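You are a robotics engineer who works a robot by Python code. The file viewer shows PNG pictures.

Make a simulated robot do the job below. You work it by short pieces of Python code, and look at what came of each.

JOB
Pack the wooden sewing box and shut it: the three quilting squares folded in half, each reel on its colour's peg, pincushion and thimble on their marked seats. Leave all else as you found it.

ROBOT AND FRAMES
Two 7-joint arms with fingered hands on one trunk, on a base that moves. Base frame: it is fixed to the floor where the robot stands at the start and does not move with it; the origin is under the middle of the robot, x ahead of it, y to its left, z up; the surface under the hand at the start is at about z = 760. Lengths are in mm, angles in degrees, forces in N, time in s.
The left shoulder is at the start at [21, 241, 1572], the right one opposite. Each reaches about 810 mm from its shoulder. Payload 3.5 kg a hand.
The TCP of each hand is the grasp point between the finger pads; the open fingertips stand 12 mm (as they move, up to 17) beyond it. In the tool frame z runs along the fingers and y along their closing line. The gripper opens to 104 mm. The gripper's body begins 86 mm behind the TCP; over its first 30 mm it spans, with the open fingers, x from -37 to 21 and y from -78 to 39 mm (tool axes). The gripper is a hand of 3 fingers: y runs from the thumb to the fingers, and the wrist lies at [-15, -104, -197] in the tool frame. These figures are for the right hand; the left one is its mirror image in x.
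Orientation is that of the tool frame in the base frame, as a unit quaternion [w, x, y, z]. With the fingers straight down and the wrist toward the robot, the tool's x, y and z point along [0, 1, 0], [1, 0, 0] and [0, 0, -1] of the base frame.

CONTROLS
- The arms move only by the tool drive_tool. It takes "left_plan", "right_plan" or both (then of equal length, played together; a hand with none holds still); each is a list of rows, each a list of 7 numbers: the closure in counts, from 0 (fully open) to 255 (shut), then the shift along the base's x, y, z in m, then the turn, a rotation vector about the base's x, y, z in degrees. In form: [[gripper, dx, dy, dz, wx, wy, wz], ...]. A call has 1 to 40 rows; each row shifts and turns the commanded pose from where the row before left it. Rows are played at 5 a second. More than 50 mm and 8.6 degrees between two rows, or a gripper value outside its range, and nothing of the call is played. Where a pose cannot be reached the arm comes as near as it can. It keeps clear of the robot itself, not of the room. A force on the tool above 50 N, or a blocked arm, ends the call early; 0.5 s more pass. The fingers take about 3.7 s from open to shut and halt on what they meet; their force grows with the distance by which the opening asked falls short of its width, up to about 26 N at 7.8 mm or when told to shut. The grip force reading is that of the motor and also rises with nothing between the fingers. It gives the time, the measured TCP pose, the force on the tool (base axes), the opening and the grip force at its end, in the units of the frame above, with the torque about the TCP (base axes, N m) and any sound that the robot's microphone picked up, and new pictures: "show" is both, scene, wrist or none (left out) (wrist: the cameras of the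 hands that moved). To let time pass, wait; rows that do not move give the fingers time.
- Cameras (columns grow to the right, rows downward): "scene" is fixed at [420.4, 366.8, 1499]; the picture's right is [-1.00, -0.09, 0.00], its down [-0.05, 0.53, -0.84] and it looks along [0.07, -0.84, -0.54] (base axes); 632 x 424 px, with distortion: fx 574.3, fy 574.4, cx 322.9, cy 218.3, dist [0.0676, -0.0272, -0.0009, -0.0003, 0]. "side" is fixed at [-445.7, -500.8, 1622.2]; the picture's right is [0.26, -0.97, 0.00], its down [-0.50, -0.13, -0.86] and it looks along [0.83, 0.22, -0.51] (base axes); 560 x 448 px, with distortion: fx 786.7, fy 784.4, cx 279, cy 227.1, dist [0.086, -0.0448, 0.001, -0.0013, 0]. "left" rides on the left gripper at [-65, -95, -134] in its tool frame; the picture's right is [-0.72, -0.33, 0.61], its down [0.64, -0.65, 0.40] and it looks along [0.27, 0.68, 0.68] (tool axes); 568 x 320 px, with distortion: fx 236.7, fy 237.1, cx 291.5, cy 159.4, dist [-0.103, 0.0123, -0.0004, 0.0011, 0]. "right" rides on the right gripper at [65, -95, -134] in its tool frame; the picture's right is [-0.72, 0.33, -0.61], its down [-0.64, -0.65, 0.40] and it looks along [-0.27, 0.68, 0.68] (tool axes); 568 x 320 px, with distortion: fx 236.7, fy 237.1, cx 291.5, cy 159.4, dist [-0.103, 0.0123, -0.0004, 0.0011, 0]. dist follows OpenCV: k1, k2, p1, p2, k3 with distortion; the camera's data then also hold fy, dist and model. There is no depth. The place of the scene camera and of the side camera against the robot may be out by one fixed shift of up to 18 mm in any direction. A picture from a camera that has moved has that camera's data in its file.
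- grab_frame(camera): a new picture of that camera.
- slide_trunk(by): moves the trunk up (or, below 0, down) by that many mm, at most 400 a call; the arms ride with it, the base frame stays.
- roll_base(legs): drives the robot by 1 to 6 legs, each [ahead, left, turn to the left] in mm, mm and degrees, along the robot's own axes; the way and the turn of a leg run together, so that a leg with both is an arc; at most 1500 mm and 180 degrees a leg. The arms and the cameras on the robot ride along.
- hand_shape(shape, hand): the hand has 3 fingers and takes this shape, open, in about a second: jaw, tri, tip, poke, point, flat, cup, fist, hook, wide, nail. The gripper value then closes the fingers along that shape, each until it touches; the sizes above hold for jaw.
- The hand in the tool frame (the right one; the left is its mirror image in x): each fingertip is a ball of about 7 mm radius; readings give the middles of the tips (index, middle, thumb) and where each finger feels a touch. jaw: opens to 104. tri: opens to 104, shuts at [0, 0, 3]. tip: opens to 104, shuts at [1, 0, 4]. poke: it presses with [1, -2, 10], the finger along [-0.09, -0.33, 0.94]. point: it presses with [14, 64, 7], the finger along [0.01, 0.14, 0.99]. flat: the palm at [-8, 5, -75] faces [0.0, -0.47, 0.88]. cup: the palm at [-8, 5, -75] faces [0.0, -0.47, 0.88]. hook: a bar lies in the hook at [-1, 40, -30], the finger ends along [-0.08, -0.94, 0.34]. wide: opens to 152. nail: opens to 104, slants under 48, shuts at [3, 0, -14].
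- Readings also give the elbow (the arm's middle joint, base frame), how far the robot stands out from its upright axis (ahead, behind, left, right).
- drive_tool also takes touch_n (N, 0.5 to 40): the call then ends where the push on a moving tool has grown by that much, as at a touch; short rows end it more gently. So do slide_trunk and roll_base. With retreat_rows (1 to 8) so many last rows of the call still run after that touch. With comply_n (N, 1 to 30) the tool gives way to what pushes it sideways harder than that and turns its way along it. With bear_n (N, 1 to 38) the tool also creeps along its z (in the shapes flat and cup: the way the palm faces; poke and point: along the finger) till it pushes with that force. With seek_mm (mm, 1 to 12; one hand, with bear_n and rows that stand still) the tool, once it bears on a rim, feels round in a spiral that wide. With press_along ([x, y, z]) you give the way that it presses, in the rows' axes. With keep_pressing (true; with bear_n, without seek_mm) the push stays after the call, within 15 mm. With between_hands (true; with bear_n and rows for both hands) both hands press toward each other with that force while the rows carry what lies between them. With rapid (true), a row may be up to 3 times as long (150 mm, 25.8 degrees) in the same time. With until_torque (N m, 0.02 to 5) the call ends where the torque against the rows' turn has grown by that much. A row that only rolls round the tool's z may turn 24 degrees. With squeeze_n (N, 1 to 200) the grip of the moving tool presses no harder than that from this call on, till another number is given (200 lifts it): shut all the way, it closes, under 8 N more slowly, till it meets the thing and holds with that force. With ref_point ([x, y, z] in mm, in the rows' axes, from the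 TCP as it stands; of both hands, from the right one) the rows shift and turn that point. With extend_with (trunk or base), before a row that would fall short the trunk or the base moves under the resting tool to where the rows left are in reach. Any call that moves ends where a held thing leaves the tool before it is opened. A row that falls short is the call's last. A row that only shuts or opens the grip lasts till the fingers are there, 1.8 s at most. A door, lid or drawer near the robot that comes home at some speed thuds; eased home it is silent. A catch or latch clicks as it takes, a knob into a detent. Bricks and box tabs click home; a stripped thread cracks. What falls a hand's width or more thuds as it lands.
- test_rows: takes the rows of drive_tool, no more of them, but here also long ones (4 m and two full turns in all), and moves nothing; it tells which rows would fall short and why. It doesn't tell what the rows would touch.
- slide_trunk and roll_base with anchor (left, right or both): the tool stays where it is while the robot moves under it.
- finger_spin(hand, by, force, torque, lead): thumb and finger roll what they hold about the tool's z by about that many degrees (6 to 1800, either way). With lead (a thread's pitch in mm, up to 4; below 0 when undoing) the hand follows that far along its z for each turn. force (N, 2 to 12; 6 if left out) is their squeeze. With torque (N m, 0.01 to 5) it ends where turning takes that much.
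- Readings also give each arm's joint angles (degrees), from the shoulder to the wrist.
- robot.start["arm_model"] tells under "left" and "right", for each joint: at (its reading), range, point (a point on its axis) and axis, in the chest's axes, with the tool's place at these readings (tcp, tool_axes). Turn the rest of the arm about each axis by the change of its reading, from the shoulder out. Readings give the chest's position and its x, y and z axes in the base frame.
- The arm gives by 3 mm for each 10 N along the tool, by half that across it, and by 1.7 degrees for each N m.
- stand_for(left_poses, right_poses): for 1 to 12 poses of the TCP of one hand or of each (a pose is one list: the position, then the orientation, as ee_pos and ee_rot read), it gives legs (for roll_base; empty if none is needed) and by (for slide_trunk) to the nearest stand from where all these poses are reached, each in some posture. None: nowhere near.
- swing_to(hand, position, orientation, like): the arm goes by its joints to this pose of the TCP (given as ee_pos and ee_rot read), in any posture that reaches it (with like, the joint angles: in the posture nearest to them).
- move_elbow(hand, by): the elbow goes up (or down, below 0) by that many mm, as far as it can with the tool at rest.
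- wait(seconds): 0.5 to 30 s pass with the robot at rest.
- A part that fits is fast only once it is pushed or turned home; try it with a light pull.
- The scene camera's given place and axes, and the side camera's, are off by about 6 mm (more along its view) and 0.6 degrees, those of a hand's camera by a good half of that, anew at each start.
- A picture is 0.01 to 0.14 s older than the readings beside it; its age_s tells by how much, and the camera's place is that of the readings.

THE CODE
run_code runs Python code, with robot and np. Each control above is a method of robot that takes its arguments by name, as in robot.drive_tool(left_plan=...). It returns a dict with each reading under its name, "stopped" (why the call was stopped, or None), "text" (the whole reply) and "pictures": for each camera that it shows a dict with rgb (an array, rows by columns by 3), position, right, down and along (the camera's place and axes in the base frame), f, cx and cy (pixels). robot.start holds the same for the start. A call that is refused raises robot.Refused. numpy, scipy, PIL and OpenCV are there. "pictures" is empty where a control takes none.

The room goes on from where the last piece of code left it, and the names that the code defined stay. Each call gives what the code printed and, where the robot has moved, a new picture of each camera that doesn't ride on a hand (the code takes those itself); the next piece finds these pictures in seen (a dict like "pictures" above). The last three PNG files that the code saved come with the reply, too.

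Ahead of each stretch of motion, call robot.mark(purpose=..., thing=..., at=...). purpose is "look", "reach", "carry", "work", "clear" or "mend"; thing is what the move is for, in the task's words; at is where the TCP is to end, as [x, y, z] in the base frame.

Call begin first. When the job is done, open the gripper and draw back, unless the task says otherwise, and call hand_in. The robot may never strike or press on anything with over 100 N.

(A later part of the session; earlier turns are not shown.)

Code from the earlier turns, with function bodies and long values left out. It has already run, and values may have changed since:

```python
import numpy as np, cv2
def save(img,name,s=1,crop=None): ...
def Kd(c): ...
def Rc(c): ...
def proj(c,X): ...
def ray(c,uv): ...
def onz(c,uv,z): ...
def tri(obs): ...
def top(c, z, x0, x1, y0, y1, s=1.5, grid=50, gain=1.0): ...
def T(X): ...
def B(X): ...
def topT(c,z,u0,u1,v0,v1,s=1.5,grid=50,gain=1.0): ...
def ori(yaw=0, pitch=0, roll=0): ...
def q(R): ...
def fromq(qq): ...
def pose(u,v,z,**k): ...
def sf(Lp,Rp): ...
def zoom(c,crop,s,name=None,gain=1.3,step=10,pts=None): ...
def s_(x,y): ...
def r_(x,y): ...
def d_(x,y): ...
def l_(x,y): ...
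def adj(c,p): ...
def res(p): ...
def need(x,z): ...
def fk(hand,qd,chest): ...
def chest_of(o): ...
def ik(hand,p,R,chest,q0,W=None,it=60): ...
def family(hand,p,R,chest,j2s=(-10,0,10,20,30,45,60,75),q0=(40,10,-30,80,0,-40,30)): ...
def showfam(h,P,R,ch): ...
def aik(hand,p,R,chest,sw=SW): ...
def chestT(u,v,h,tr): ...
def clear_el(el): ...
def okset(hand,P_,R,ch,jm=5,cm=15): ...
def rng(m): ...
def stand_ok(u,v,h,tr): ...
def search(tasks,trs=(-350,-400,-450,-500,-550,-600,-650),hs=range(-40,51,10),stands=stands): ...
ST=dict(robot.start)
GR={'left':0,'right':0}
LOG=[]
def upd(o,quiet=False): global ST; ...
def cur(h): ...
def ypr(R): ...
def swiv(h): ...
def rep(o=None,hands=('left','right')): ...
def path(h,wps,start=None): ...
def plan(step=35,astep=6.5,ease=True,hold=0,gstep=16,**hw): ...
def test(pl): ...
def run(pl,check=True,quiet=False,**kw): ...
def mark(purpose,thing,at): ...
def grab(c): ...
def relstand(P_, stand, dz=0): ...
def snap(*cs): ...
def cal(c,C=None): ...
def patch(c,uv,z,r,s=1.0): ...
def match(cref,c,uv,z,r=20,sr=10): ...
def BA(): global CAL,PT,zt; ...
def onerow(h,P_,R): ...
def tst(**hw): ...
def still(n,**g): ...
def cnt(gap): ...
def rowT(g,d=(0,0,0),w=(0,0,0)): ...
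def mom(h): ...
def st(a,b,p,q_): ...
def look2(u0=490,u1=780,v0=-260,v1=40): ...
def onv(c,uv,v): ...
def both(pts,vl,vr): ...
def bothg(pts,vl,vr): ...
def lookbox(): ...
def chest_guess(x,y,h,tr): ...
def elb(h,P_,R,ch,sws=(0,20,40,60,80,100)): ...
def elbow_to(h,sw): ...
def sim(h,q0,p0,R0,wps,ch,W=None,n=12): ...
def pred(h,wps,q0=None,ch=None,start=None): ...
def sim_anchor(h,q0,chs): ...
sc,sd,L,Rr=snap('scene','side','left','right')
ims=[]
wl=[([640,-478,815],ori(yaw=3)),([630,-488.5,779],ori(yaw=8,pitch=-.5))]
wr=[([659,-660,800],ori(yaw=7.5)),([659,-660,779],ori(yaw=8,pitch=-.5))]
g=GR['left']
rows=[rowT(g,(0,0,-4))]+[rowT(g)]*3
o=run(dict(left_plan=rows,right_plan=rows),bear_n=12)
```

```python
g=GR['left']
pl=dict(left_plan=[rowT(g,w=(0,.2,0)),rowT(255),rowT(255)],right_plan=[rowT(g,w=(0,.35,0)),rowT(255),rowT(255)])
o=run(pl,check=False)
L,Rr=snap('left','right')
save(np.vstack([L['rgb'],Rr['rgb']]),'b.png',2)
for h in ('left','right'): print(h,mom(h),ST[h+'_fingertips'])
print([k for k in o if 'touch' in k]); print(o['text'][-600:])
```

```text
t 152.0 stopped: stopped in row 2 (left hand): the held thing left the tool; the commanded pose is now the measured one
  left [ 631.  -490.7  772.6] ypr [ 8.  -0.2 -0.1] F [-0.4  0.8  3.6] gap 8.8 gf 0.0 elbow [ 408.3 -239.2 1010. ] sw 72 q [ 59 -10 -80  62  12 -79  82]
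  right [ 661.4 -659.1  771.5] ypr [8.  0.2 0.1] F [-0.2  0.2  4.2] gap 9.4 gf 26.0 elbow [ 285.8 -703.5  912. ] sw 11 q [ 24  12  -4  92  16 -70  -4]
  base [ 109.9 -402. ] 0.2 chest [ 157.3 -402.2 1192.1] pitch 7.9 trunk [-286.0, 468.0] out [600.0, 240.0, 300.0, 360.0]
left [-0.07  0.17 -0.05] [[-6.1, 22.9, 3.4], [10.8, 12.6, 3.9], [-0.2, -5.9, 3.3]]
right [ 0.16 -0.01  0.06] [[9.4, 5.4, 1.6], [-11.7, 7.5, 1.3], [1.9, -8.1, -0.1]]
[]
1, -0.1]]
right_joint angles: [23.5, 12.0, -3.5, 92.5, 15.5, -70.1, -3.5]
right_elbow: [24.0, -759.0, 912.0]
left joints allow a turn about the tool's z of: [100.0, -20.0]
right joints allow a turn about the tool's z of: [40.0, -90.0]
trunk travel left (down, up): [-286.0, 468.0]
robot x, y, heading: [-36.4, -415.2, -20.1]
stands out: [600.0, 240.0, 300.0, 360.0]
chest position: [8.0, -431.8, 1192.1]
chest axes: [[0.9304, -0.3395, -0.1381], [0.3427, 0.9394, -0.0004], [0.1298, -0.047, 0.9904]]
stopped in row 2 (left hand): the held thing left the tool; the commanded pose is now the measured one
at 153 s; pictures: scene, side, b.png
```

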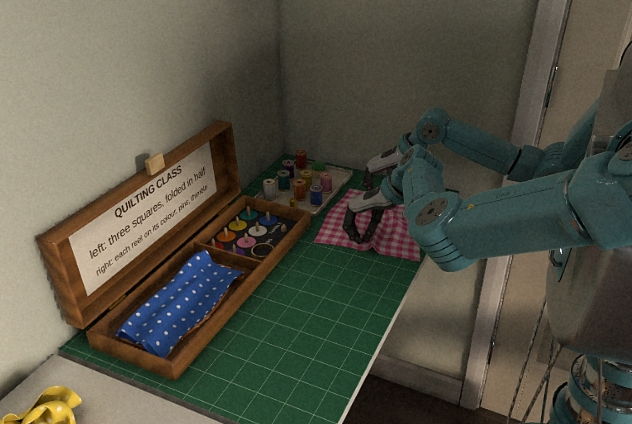

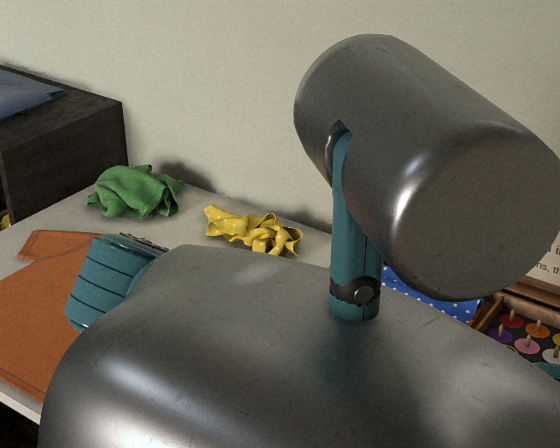

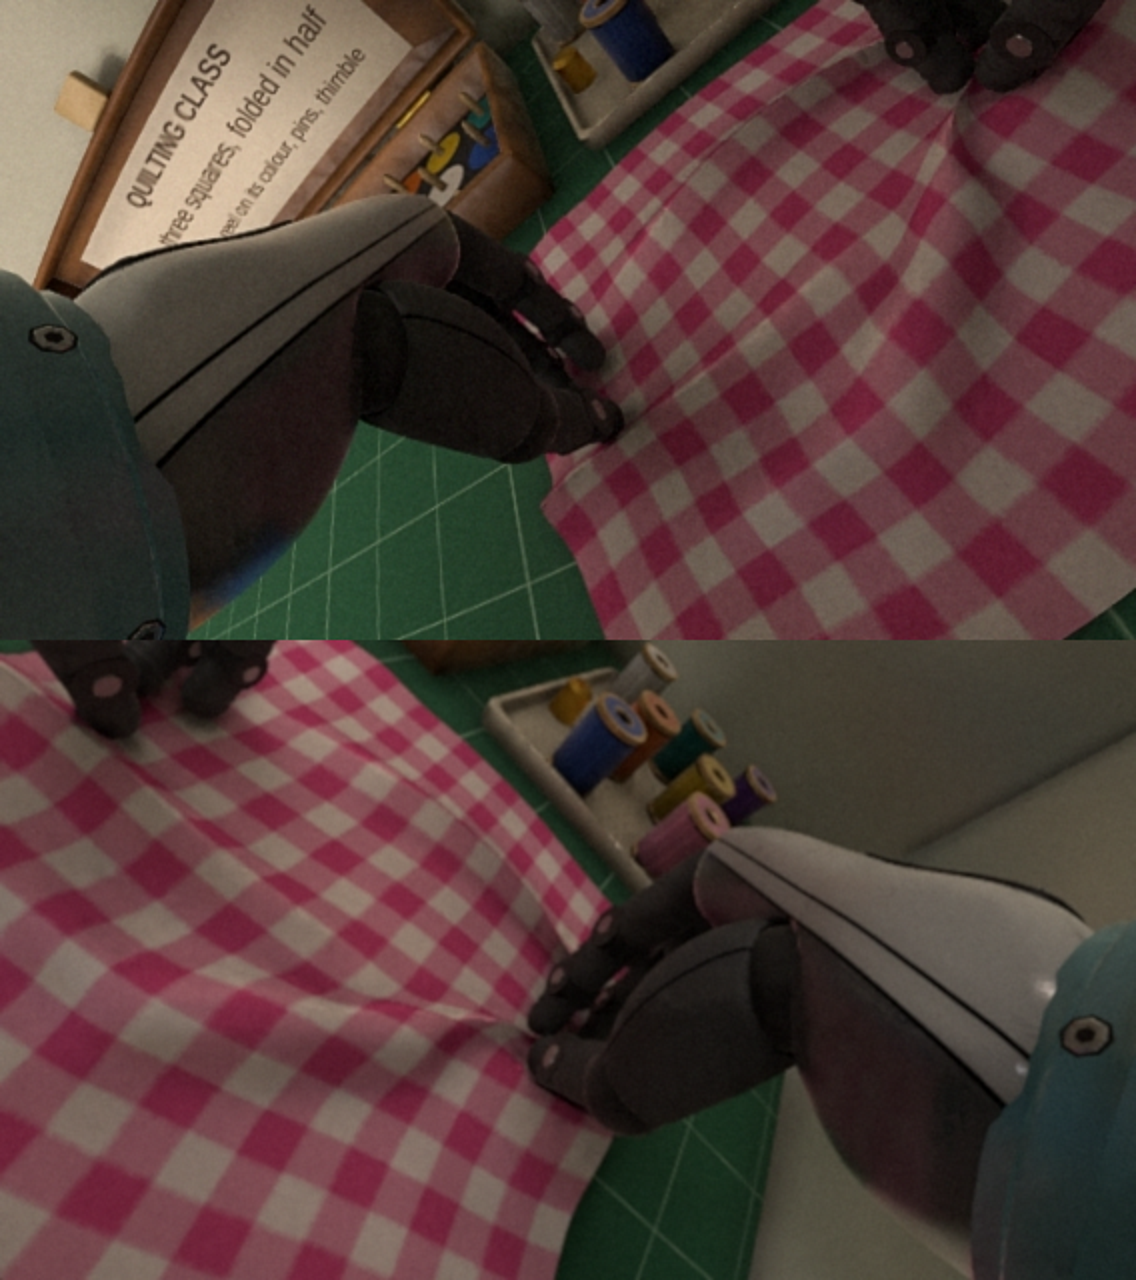

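```python
a=zoom(L,(230,130,370,270),6,gain=1.9); b=zoom(Rr,(0,0,180,90),6,gain=1.9)
save(a,'a.png',1); save(b,'b.png',1)
save(np.hstack([topT(cal(p),764,480,820,-800,-380,1.5,gain=1.4) for p in (L,Rr)]),'c.png',1)
print(o['text'])
```

```text
t: 152.0
left_ee_pos: [421.6, -679.1, 772.6]
left_ee_rot: [-0.001, 0.779, 0.627, -0.002]
left_wrist_force: [-0.1, 0.9, 3.6]
left_moment: [-0.01, 0.18, -0.05]
left_finger_gap: 8.8
left_grip_force: 0.0
left_shape: jaw
left_fingertips: [[-6.1, 22.9, 3.4], [10.8, 12.6, 3.9], [-0.2, -5.9, 3.3]]
left_joint angles: [59.2, -9.7, -79.6, 61.7, 12.1, -78.7, 82.3]
left_elbow: [300.0, -366.0, 1010.0]
right_ee_pos: [391.7, -847.6, 771.5]
right_ee_rot: [0.001, 0.779, 0.627, 0.002]
right_wrist_force: [-0.1, 0.2, 4.2]
right_moment: [0.15, -0.07, 0.06]
right_finger_gap: 9.4
right_grip_force: 26.0
right_shape: jaw
right_fingertips: [[9.4, 5.4, 1.6], [-11.7, 7.5, 1.3], [1.9, -8.1, -0.1]]
right_joint angles: [23.5, 12.0, -3.5, 92.5, 15.5, -70.1, -3.5]
right_elbow: [24.0, -759.0, 912.0]
left joints allow a turn about the tool's z of: [100.0, -20.0]
right joints allow a turn about the tool's z of: [40.0, -90.0]
trunk travel left (down, up): [-286.0, 468.0]
robot x, y, heading: [-36.4, -415.2, -20.1]
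stands out: [600.0, 240.0, 300.0, 360.0]
chest position: [8.0, -431.8, 1192.1]
chest axes: [[0.9304, -0.3395, -0.1381], [0.3427, 0.9394, -0.0004], [0.1298, -0.047, 0.9904]]
stopped in row 2 (left hand): the held thing left the tool; the commanded pose is now the measured one
at 153 s; pictures: a.png, b.png, c.png
```

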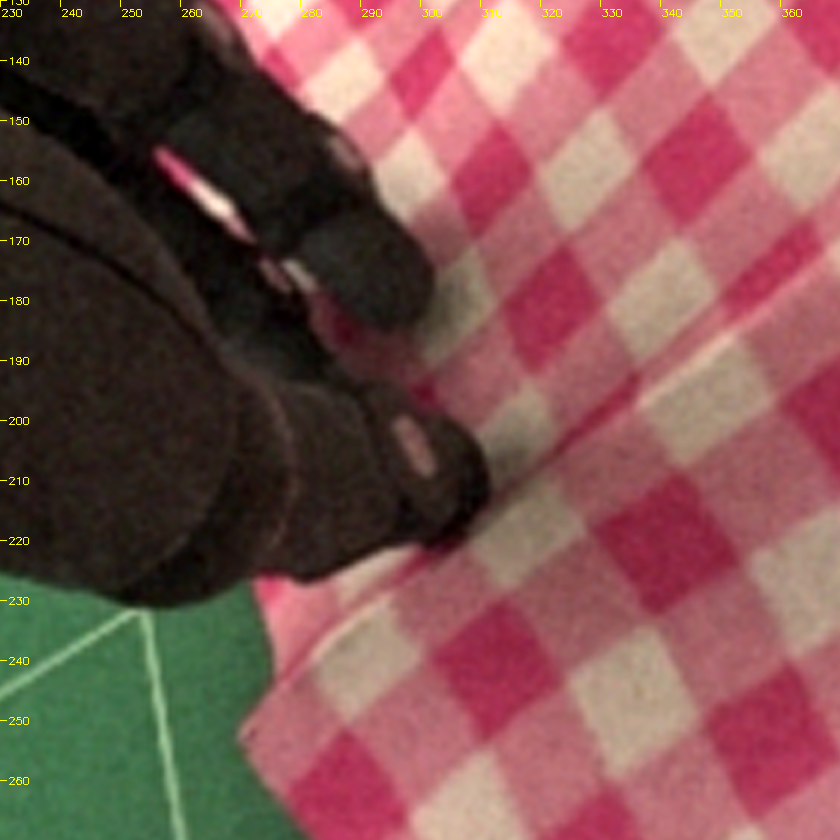

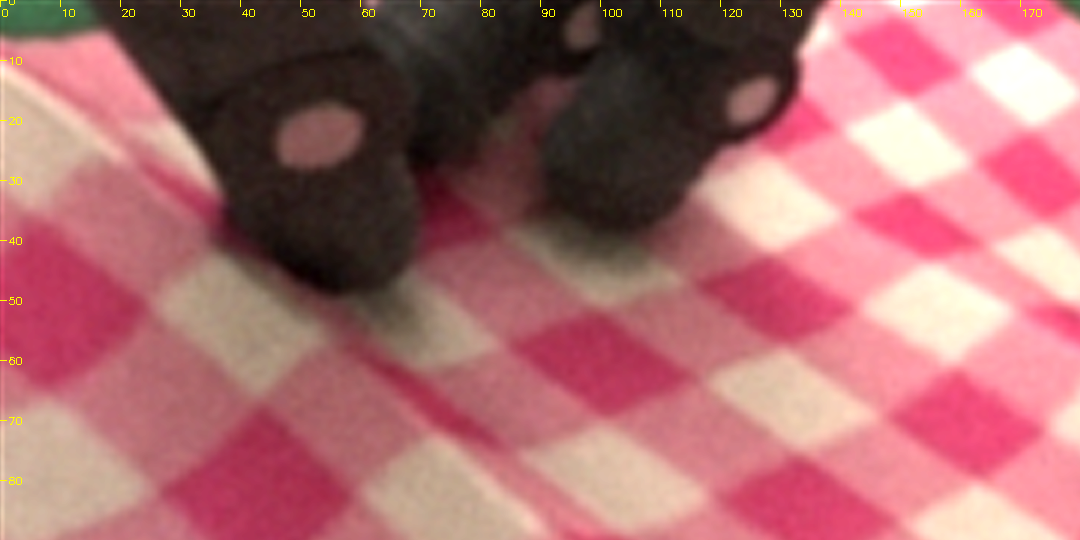

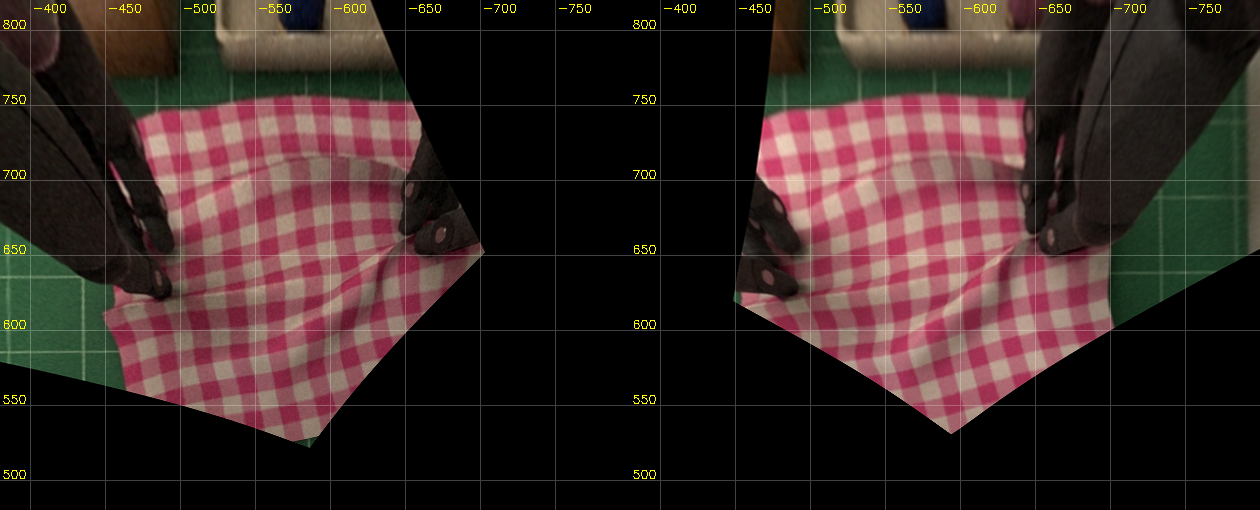

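```python
GR['right']=255; GR['left']=cnt(9)
mark('mend','pink quilting square',[629,-489,772])
g=cnt(48)
w=[([631,-490,782],ori(yaw=8,pitch=-.6),cnt(14)),([629,-489,783],ori(yaw=8,pitch=-.6),cnt(42)),([629,-489,777],ori(yaw=8,pitch=-.6),g)]
o=run(plan(left=w,step=[6,6,4],hold=1))
rows=[rowT(g,(0,0,-3))]+[rowT(g)]*3
o=run(dict(left_plan=rows),bear_n=11)
print(mom('left'),ST['left_fingertips'],ST['left_mean force'])
L,Rr=snap('left','right')
save(np.vstack([L['rgb'],Rr['rgb']]),'b.png',2)
```

```text
t 156.3 stopped: None
  left [ 629.1 -488.5  775.9] ypr [ 8.  -0.8  0.3] F [-0.3  0.3  0.7] gap 47.5 gf 0.0 elbow [ 417.7 -235.7 1022. ] sw 78 q [ 62  -9 -84  63  17 -79  85]
  right [ 661.6 -659.6  773. ] ypr [8.  0.2 0.1] F [-1.7 -0.7  7.7] gap 2.3 gf 26.0 elbow [ 286.2 -704.5  913. ] sw 12 q [ 24  12  -4  93  16 -70  -4]
  base [ 110. -402.] 0.2 chest [ 157.3 -402.3 1192.4] pitch 7.9 trunk [-286.0, 468.0] out [600.0, 240.0, 300.0, 360.0]
t 157.8 stopped: None
  left [ 629.9 -488.6  772.9] ypr [ 8.  -0.6  0.2] F [-1.3  2.5 11.1] gap 49.1 gf 0.1 elbow [ 417.1 -237.  1020. ] sw 78 q [ 62  -9 -84  62  17 -78  85]
  right [ 661.2 -659.5  773. ] ypr [8.  0.3 0. ] F [-1.  -0.4  6.9] gap 2.2 gf 25.9 elbow [ 286.2 -704.5  913. ] sw 12 q [ 24  12  -4  93  16 -70  -4]
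  base [ 110. -402.] 0.2 chest [ 156.5 -402.2 1192.4] pitch 7.9 trunk [-286.0, 468.0] out [600.0, 240.0, 300.0, 360.0]
[-0.08  0.17  0.  ] [[-6.0, 31.9, 3.0], [11.7, 32.1, 4.1], [1.2, -32.9, 3.2]] [-0.52, 2.47, 12.1]
at 158 s; pictures: scene, side, b.png
```

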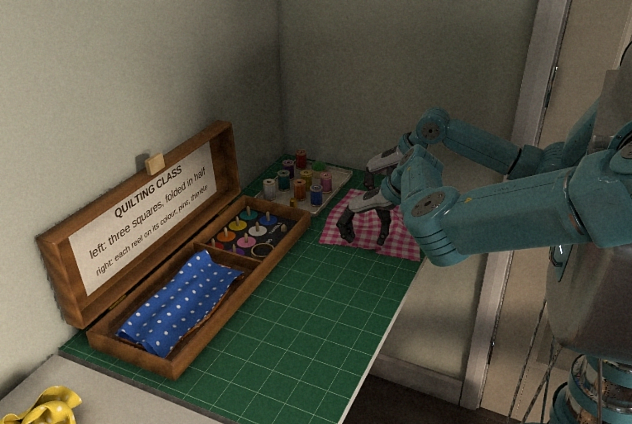

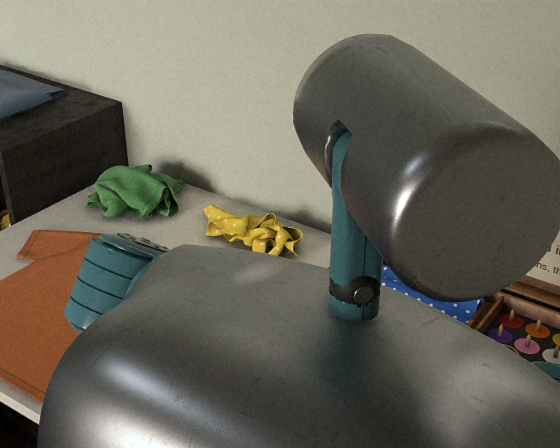

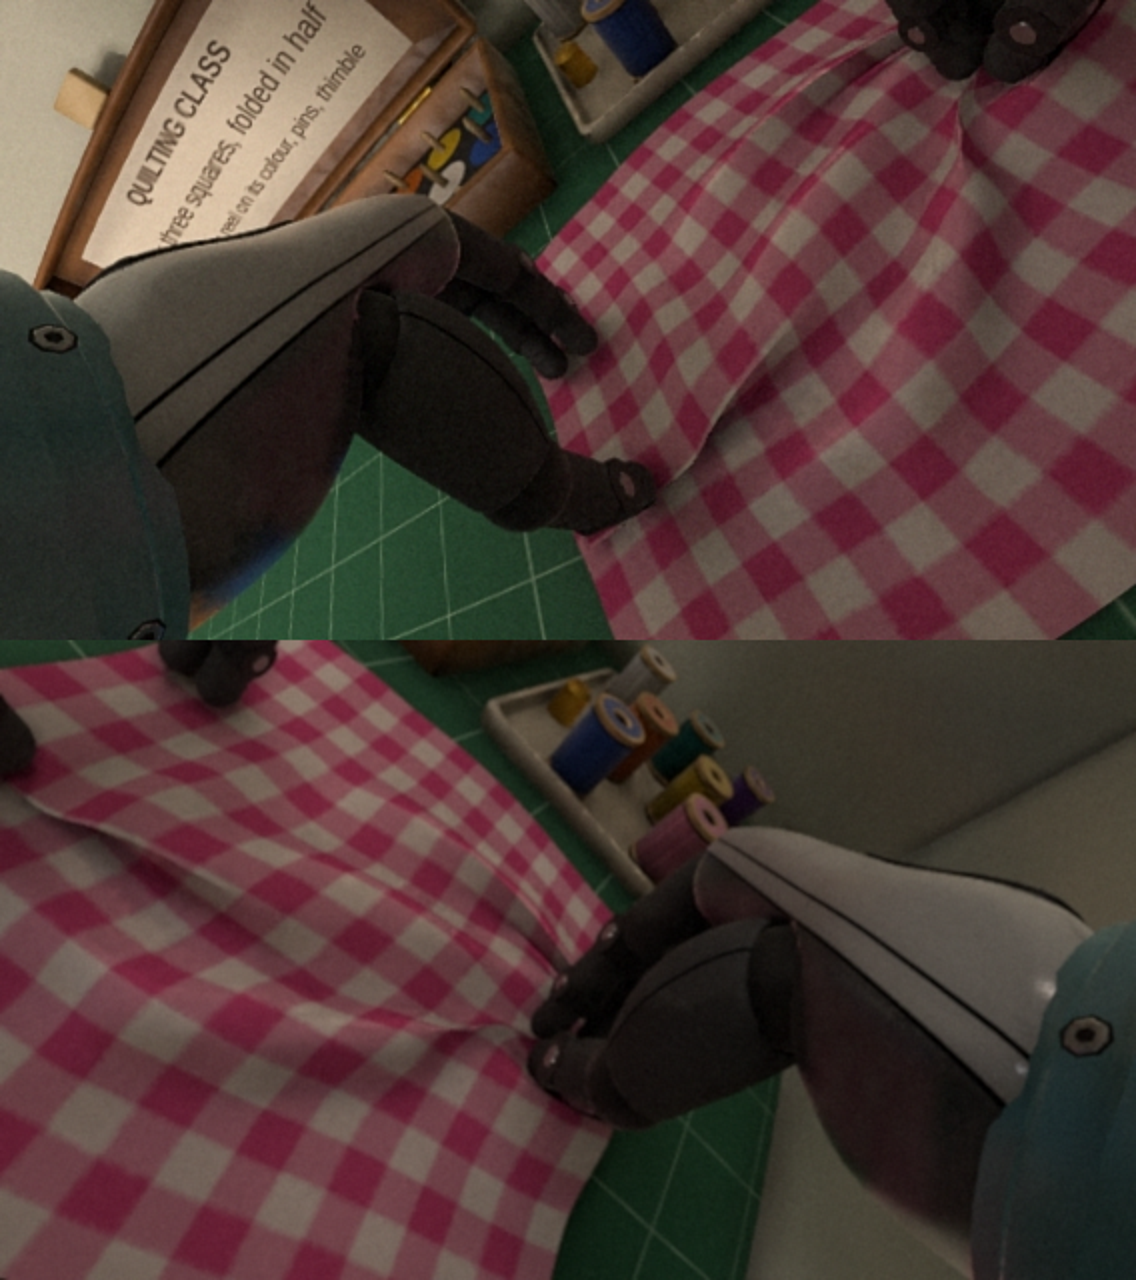

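```python
sc=snap('scene')
save(np.hstack([topT(cal(p),764,480,820,-760,-400,2,gain=1.4) for p in (L,Rr)]),'c.png',1)
a=zoom(L,(250,140,400,300),6,gain=1.9); b=zoom(sc,(300,160,440,270),7,gain=1.5)
save(a,'a.png',1); save(b,'b.png',1)
print(ST['right_fingertips'])
```

```text
[[6.7, 5.3, 4.1], [-11.0, 6.4, 3.0], [1.1, -8.2, 2.8]]
at 158 s; pictures: c.png, a.png, b.png
```

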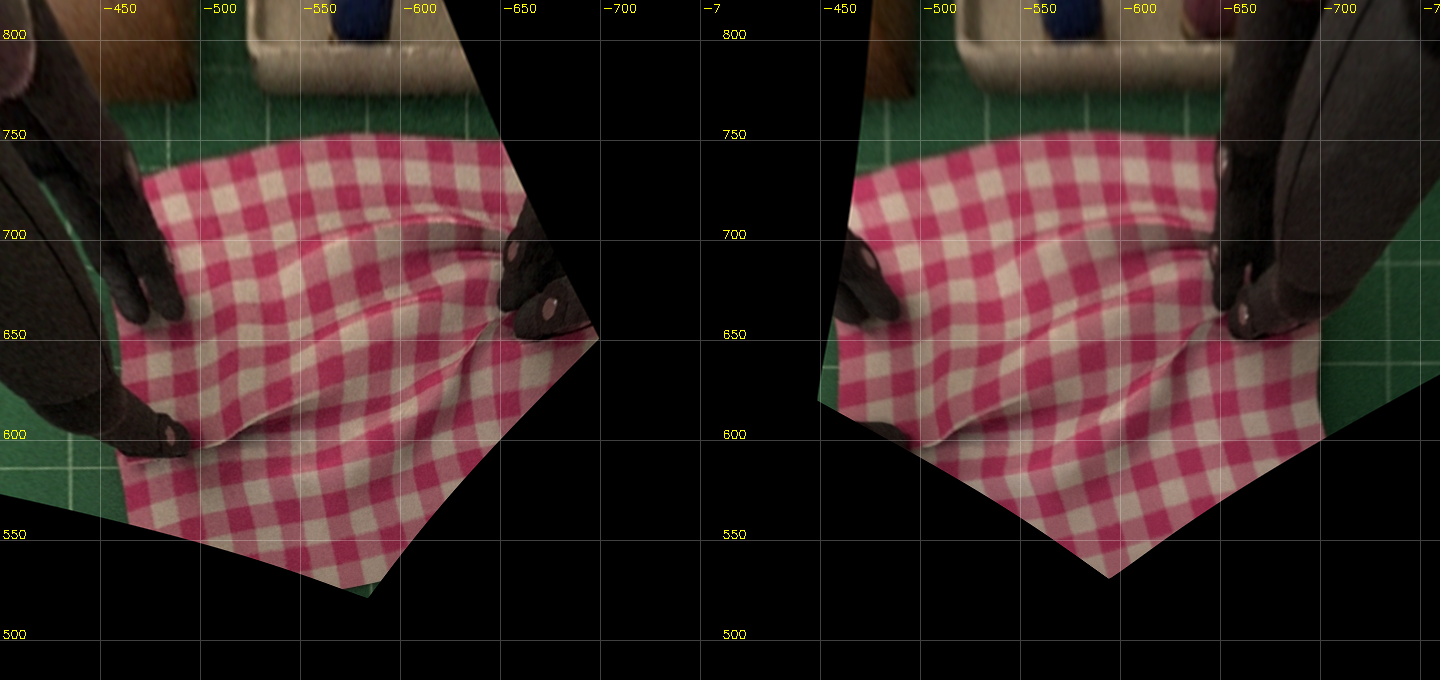

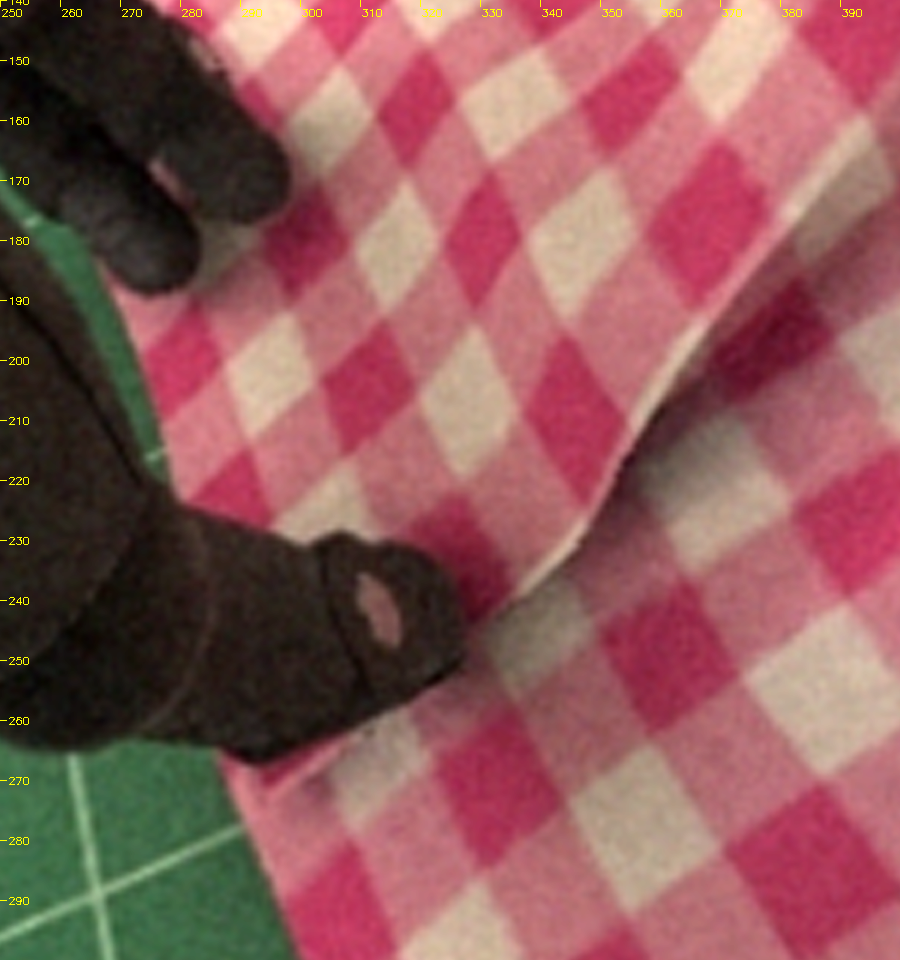

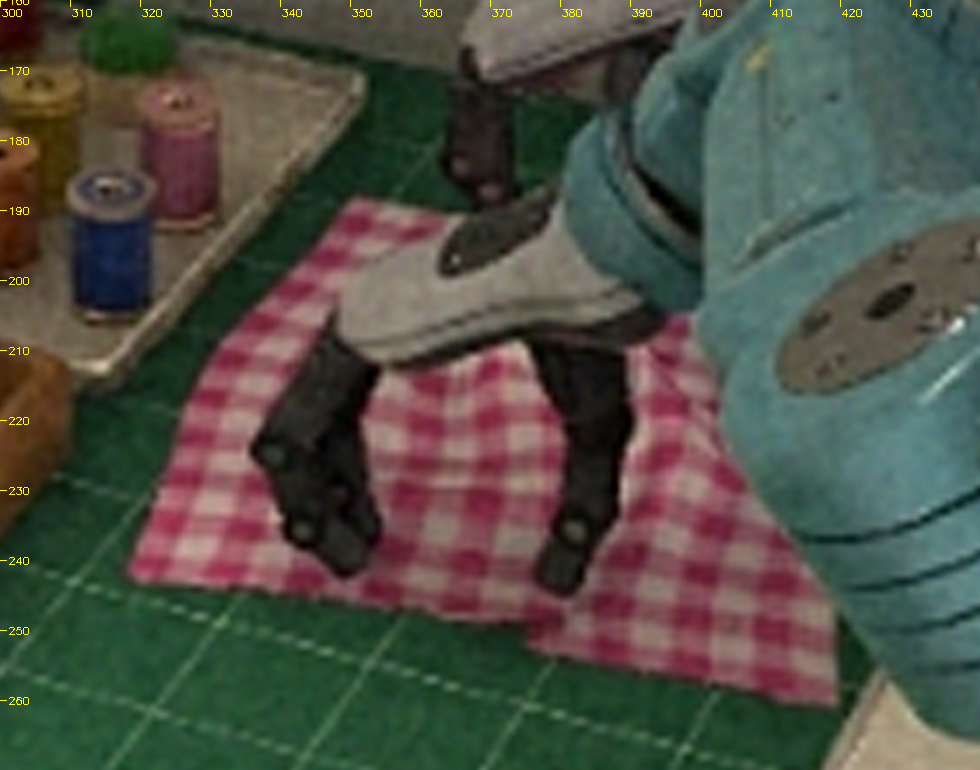

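```python
mark('mend','pink quilting square',[617.5,-491,772])
g=cnt(53)
w=[([630,-489,789],ori(yaw=8,pitch=-.8),GR['left']),([618,-491,790],ori(yaw=8,pitch=-.8),g),([617,-491,777],ori(yaw=8,pitch=-.9),g)]
o=run(plan(left=w,step=[10,10,8]))
rows=[rowT(g,(0,0,-3))]+[rowT(g)]*3
o=run(dict(left_plan=rows),bear_n=11)
print(mom('left'),ST['left_fingertips'],ST['left_mean force'])
L,Rr=snap('left','right')
save(np.vstack([L['rgb'],Rr['rgb']]),'b.png',2)
save(np.hstack([topT(cal(p),764,480,820,-760,-400,2,gain=1.4) for p in (L,Rr)]),'c.png',1)
```

```text
t 159.3 stopped: None
  left [ 616.3 -490.4  773.6] ypr [ 8.  -1.   0.1] F [0.2 0.6 4. ] gap 53.8 gf 0.0 elbow [ 420.4 -231.5 1024. ] sw 82 q [ 64  -8 -88  66  20 -80  89]
  right [ 661.5 -659.6  773.1] ypr [8.  0.2 0.1] F [-1.2 -0.2  6.9] gap 2.2 gf 25.7 elbow [ 286.2 -704.5  913. ] sw 12 q [ 24  12  -4  93  16 -70  -4]
  base [ 110. -402.] 0.2 chest [ 157.1 -402.3 1192.5] pitch 7.9 trunk [-286.0, 468.0] out [600.0, 240.0, 300.0, 360.0]
t 160.6 stopped: None
  left [ 617.1 -490.6  772.2] ypr [ 8.  -0.3 -0.2] F [-0.6  0.6  9.7] gap 54.4 gf 0.0 elbow [ 419.5 -231.9 1023. ] sw 82 q [ 63  -8 -88  66  19 -80  89]
  right [ 661.3 -659.5  773. ] ypr [8.  0.2 0.1] F [-1.  -0.3  7. ] gap 2.2 gf 25.1 elbow [ 286.2 -704.5  913. ] sw 12 q [ 24  12  -4  93  16 -70  -4]
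  base [ 109.9 -402. ] 0.2 chest [ 156.7 -402.2 1192.5] pitch 7.9 trunk [-286.0, 468.0] out [600.0, 240.0, 300.0, 360.0]
[ 0.07 -0.23  0.03] [[-6.6, 33.6, 4.6], [10.9, 34.4, 2.8], [0.0, -35.6, 2.7]] [0.17, 1.6, 11.0]
at 161 s; pictures: scene, side, b.png, c.png
```

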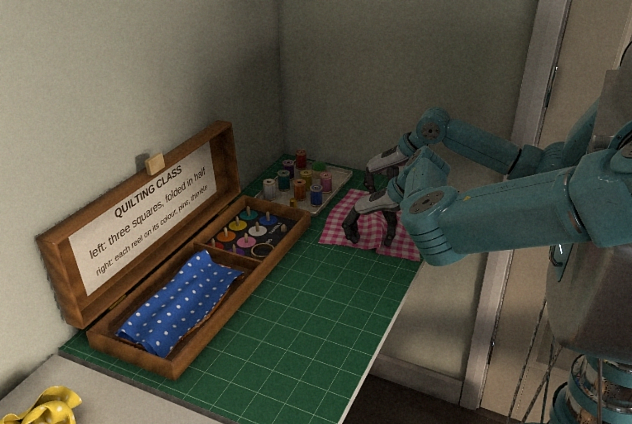

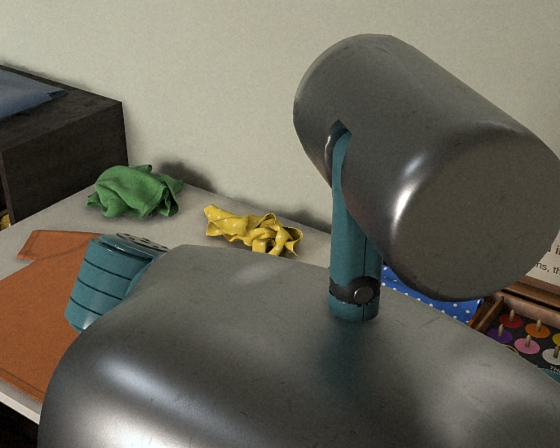

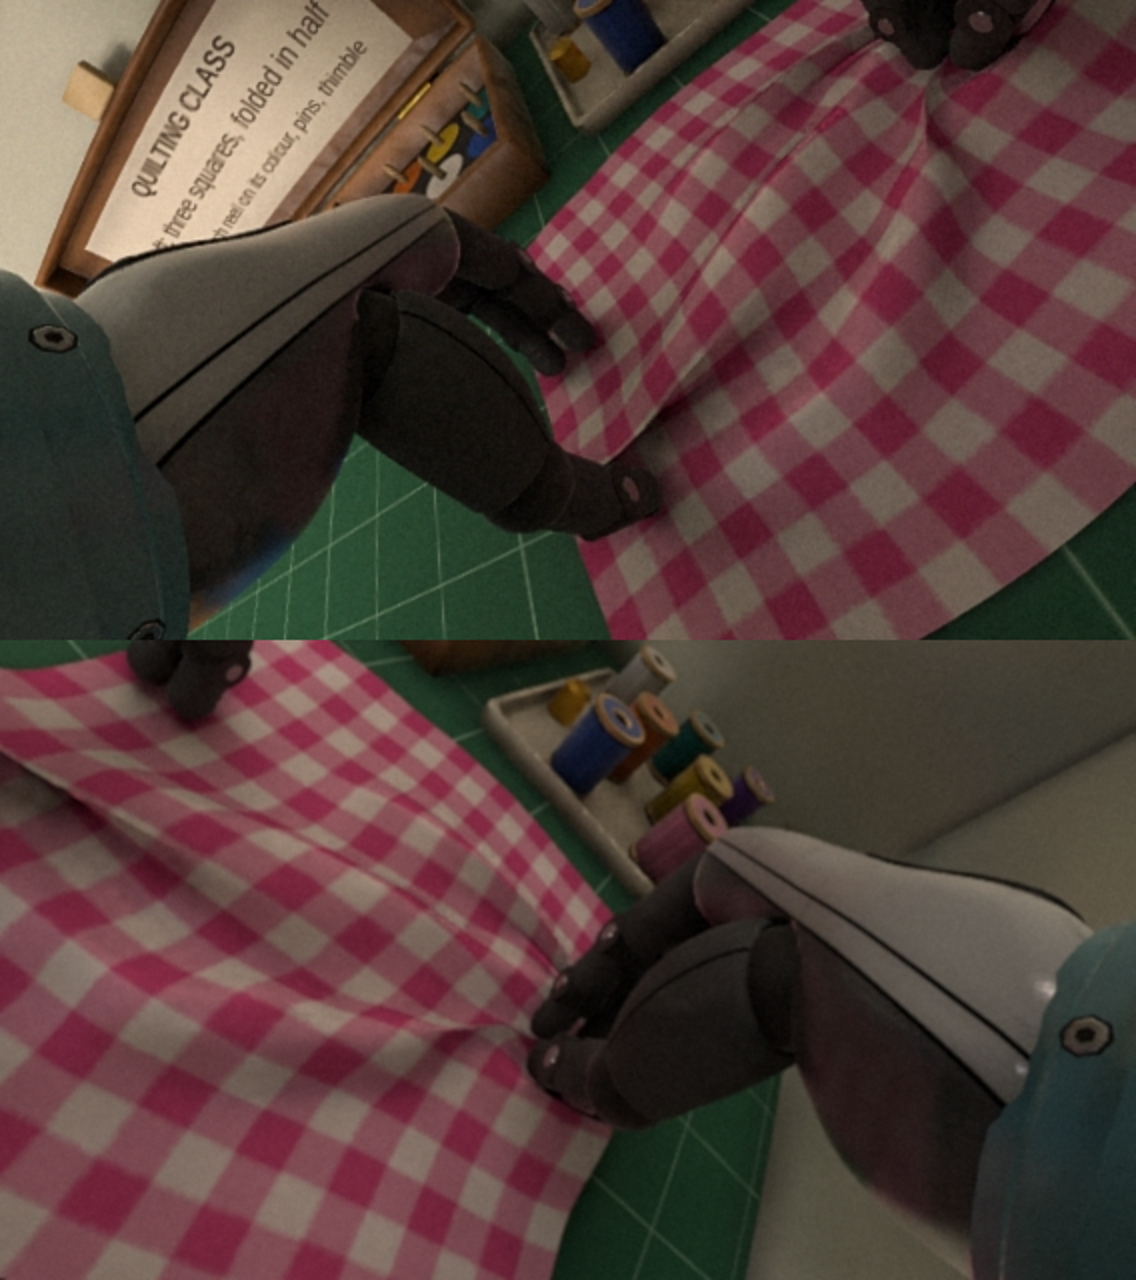

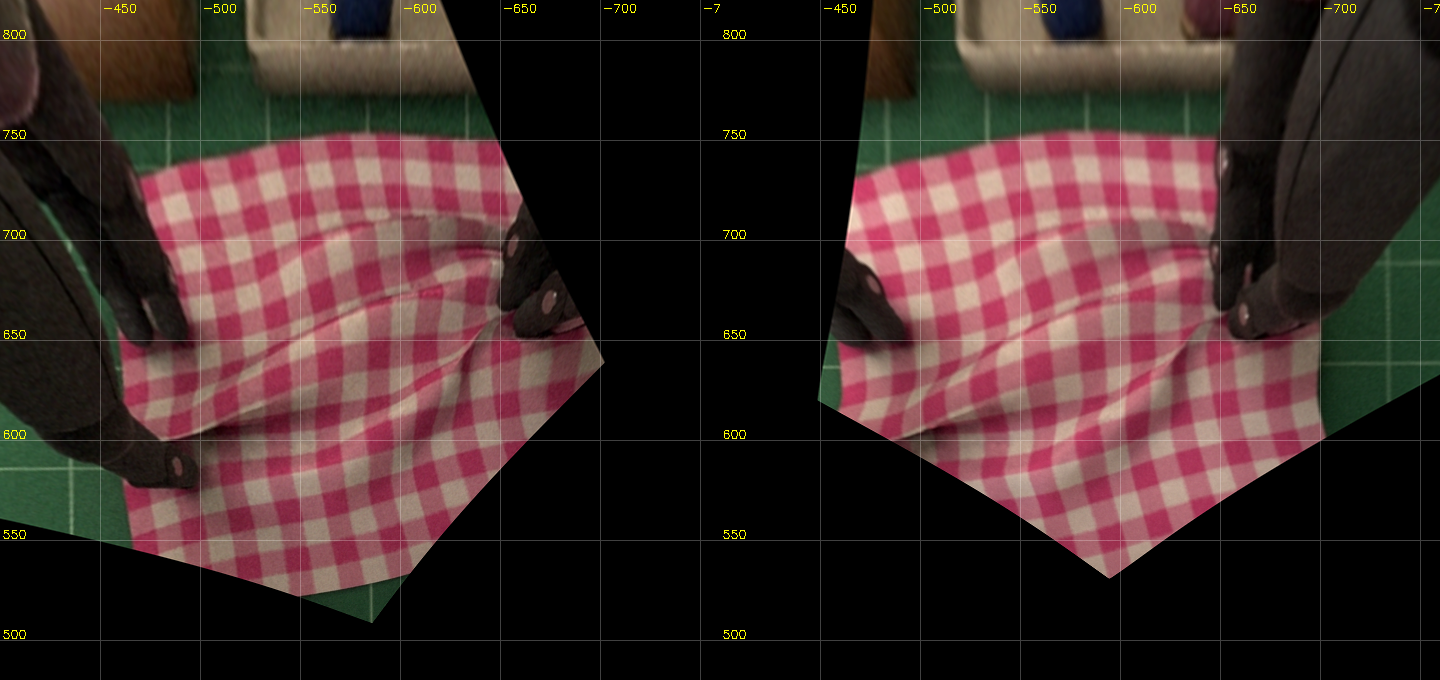

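```python
mark('work','pink quilting square',[617,-491,772])
g=GR['left']
o=run(dict(left_plan=[rowT(g,w=(0,-.35,0)),rowT(255),rowT(255)]),check=False)
print(mom('left'),ST['left_fingertips'])
L,Rr=snap('left','right')
save(np.vstack([L['rgb'],Rr['rgb']]),'b.png',2)
save(np.hstack([topT(cal(p),764,480,820,-760,-400,2,gain=1.4) for p in (L,Rr)]),'c.png',1)
```

```text
t 164.0 stopped: None
  left [ 616.8 -490.9  771.7] ypr [ 8.  -0.  -0.4] F [-0.9  1.6  9.1] gap 19.1 gf 26.1 elbow [ 419.1 -230.9 1022. ] sw 82 q [ 63  -8 -88  66  18 -79  89]
  right [ 661.3 -659.5  773.1] ypr [8.  0.3 0. ] F [-1.  -0.4  6.5] gap 2.2 gf 25.8 elbow [ 286.2 -704.5  913. ] sw 12 q [ 24  12  -4  93  16 -70  -4]
  base [ 109.9 -402. ] 0.2 chest [ 156.6 -402.1 1192.5] pitch 7.9 trunk [-286.0, 468.0] out [600.0, 240.0, 300.0, 360.0]
[-0.08 -0.11  0.  ] [[-5.0, 14.3, 2.3], [11.5, 16.3, 1.3], [-2.0, 1.3, -3.2]]
at 164 s; pictures: scene, side, b.png, c.png
```

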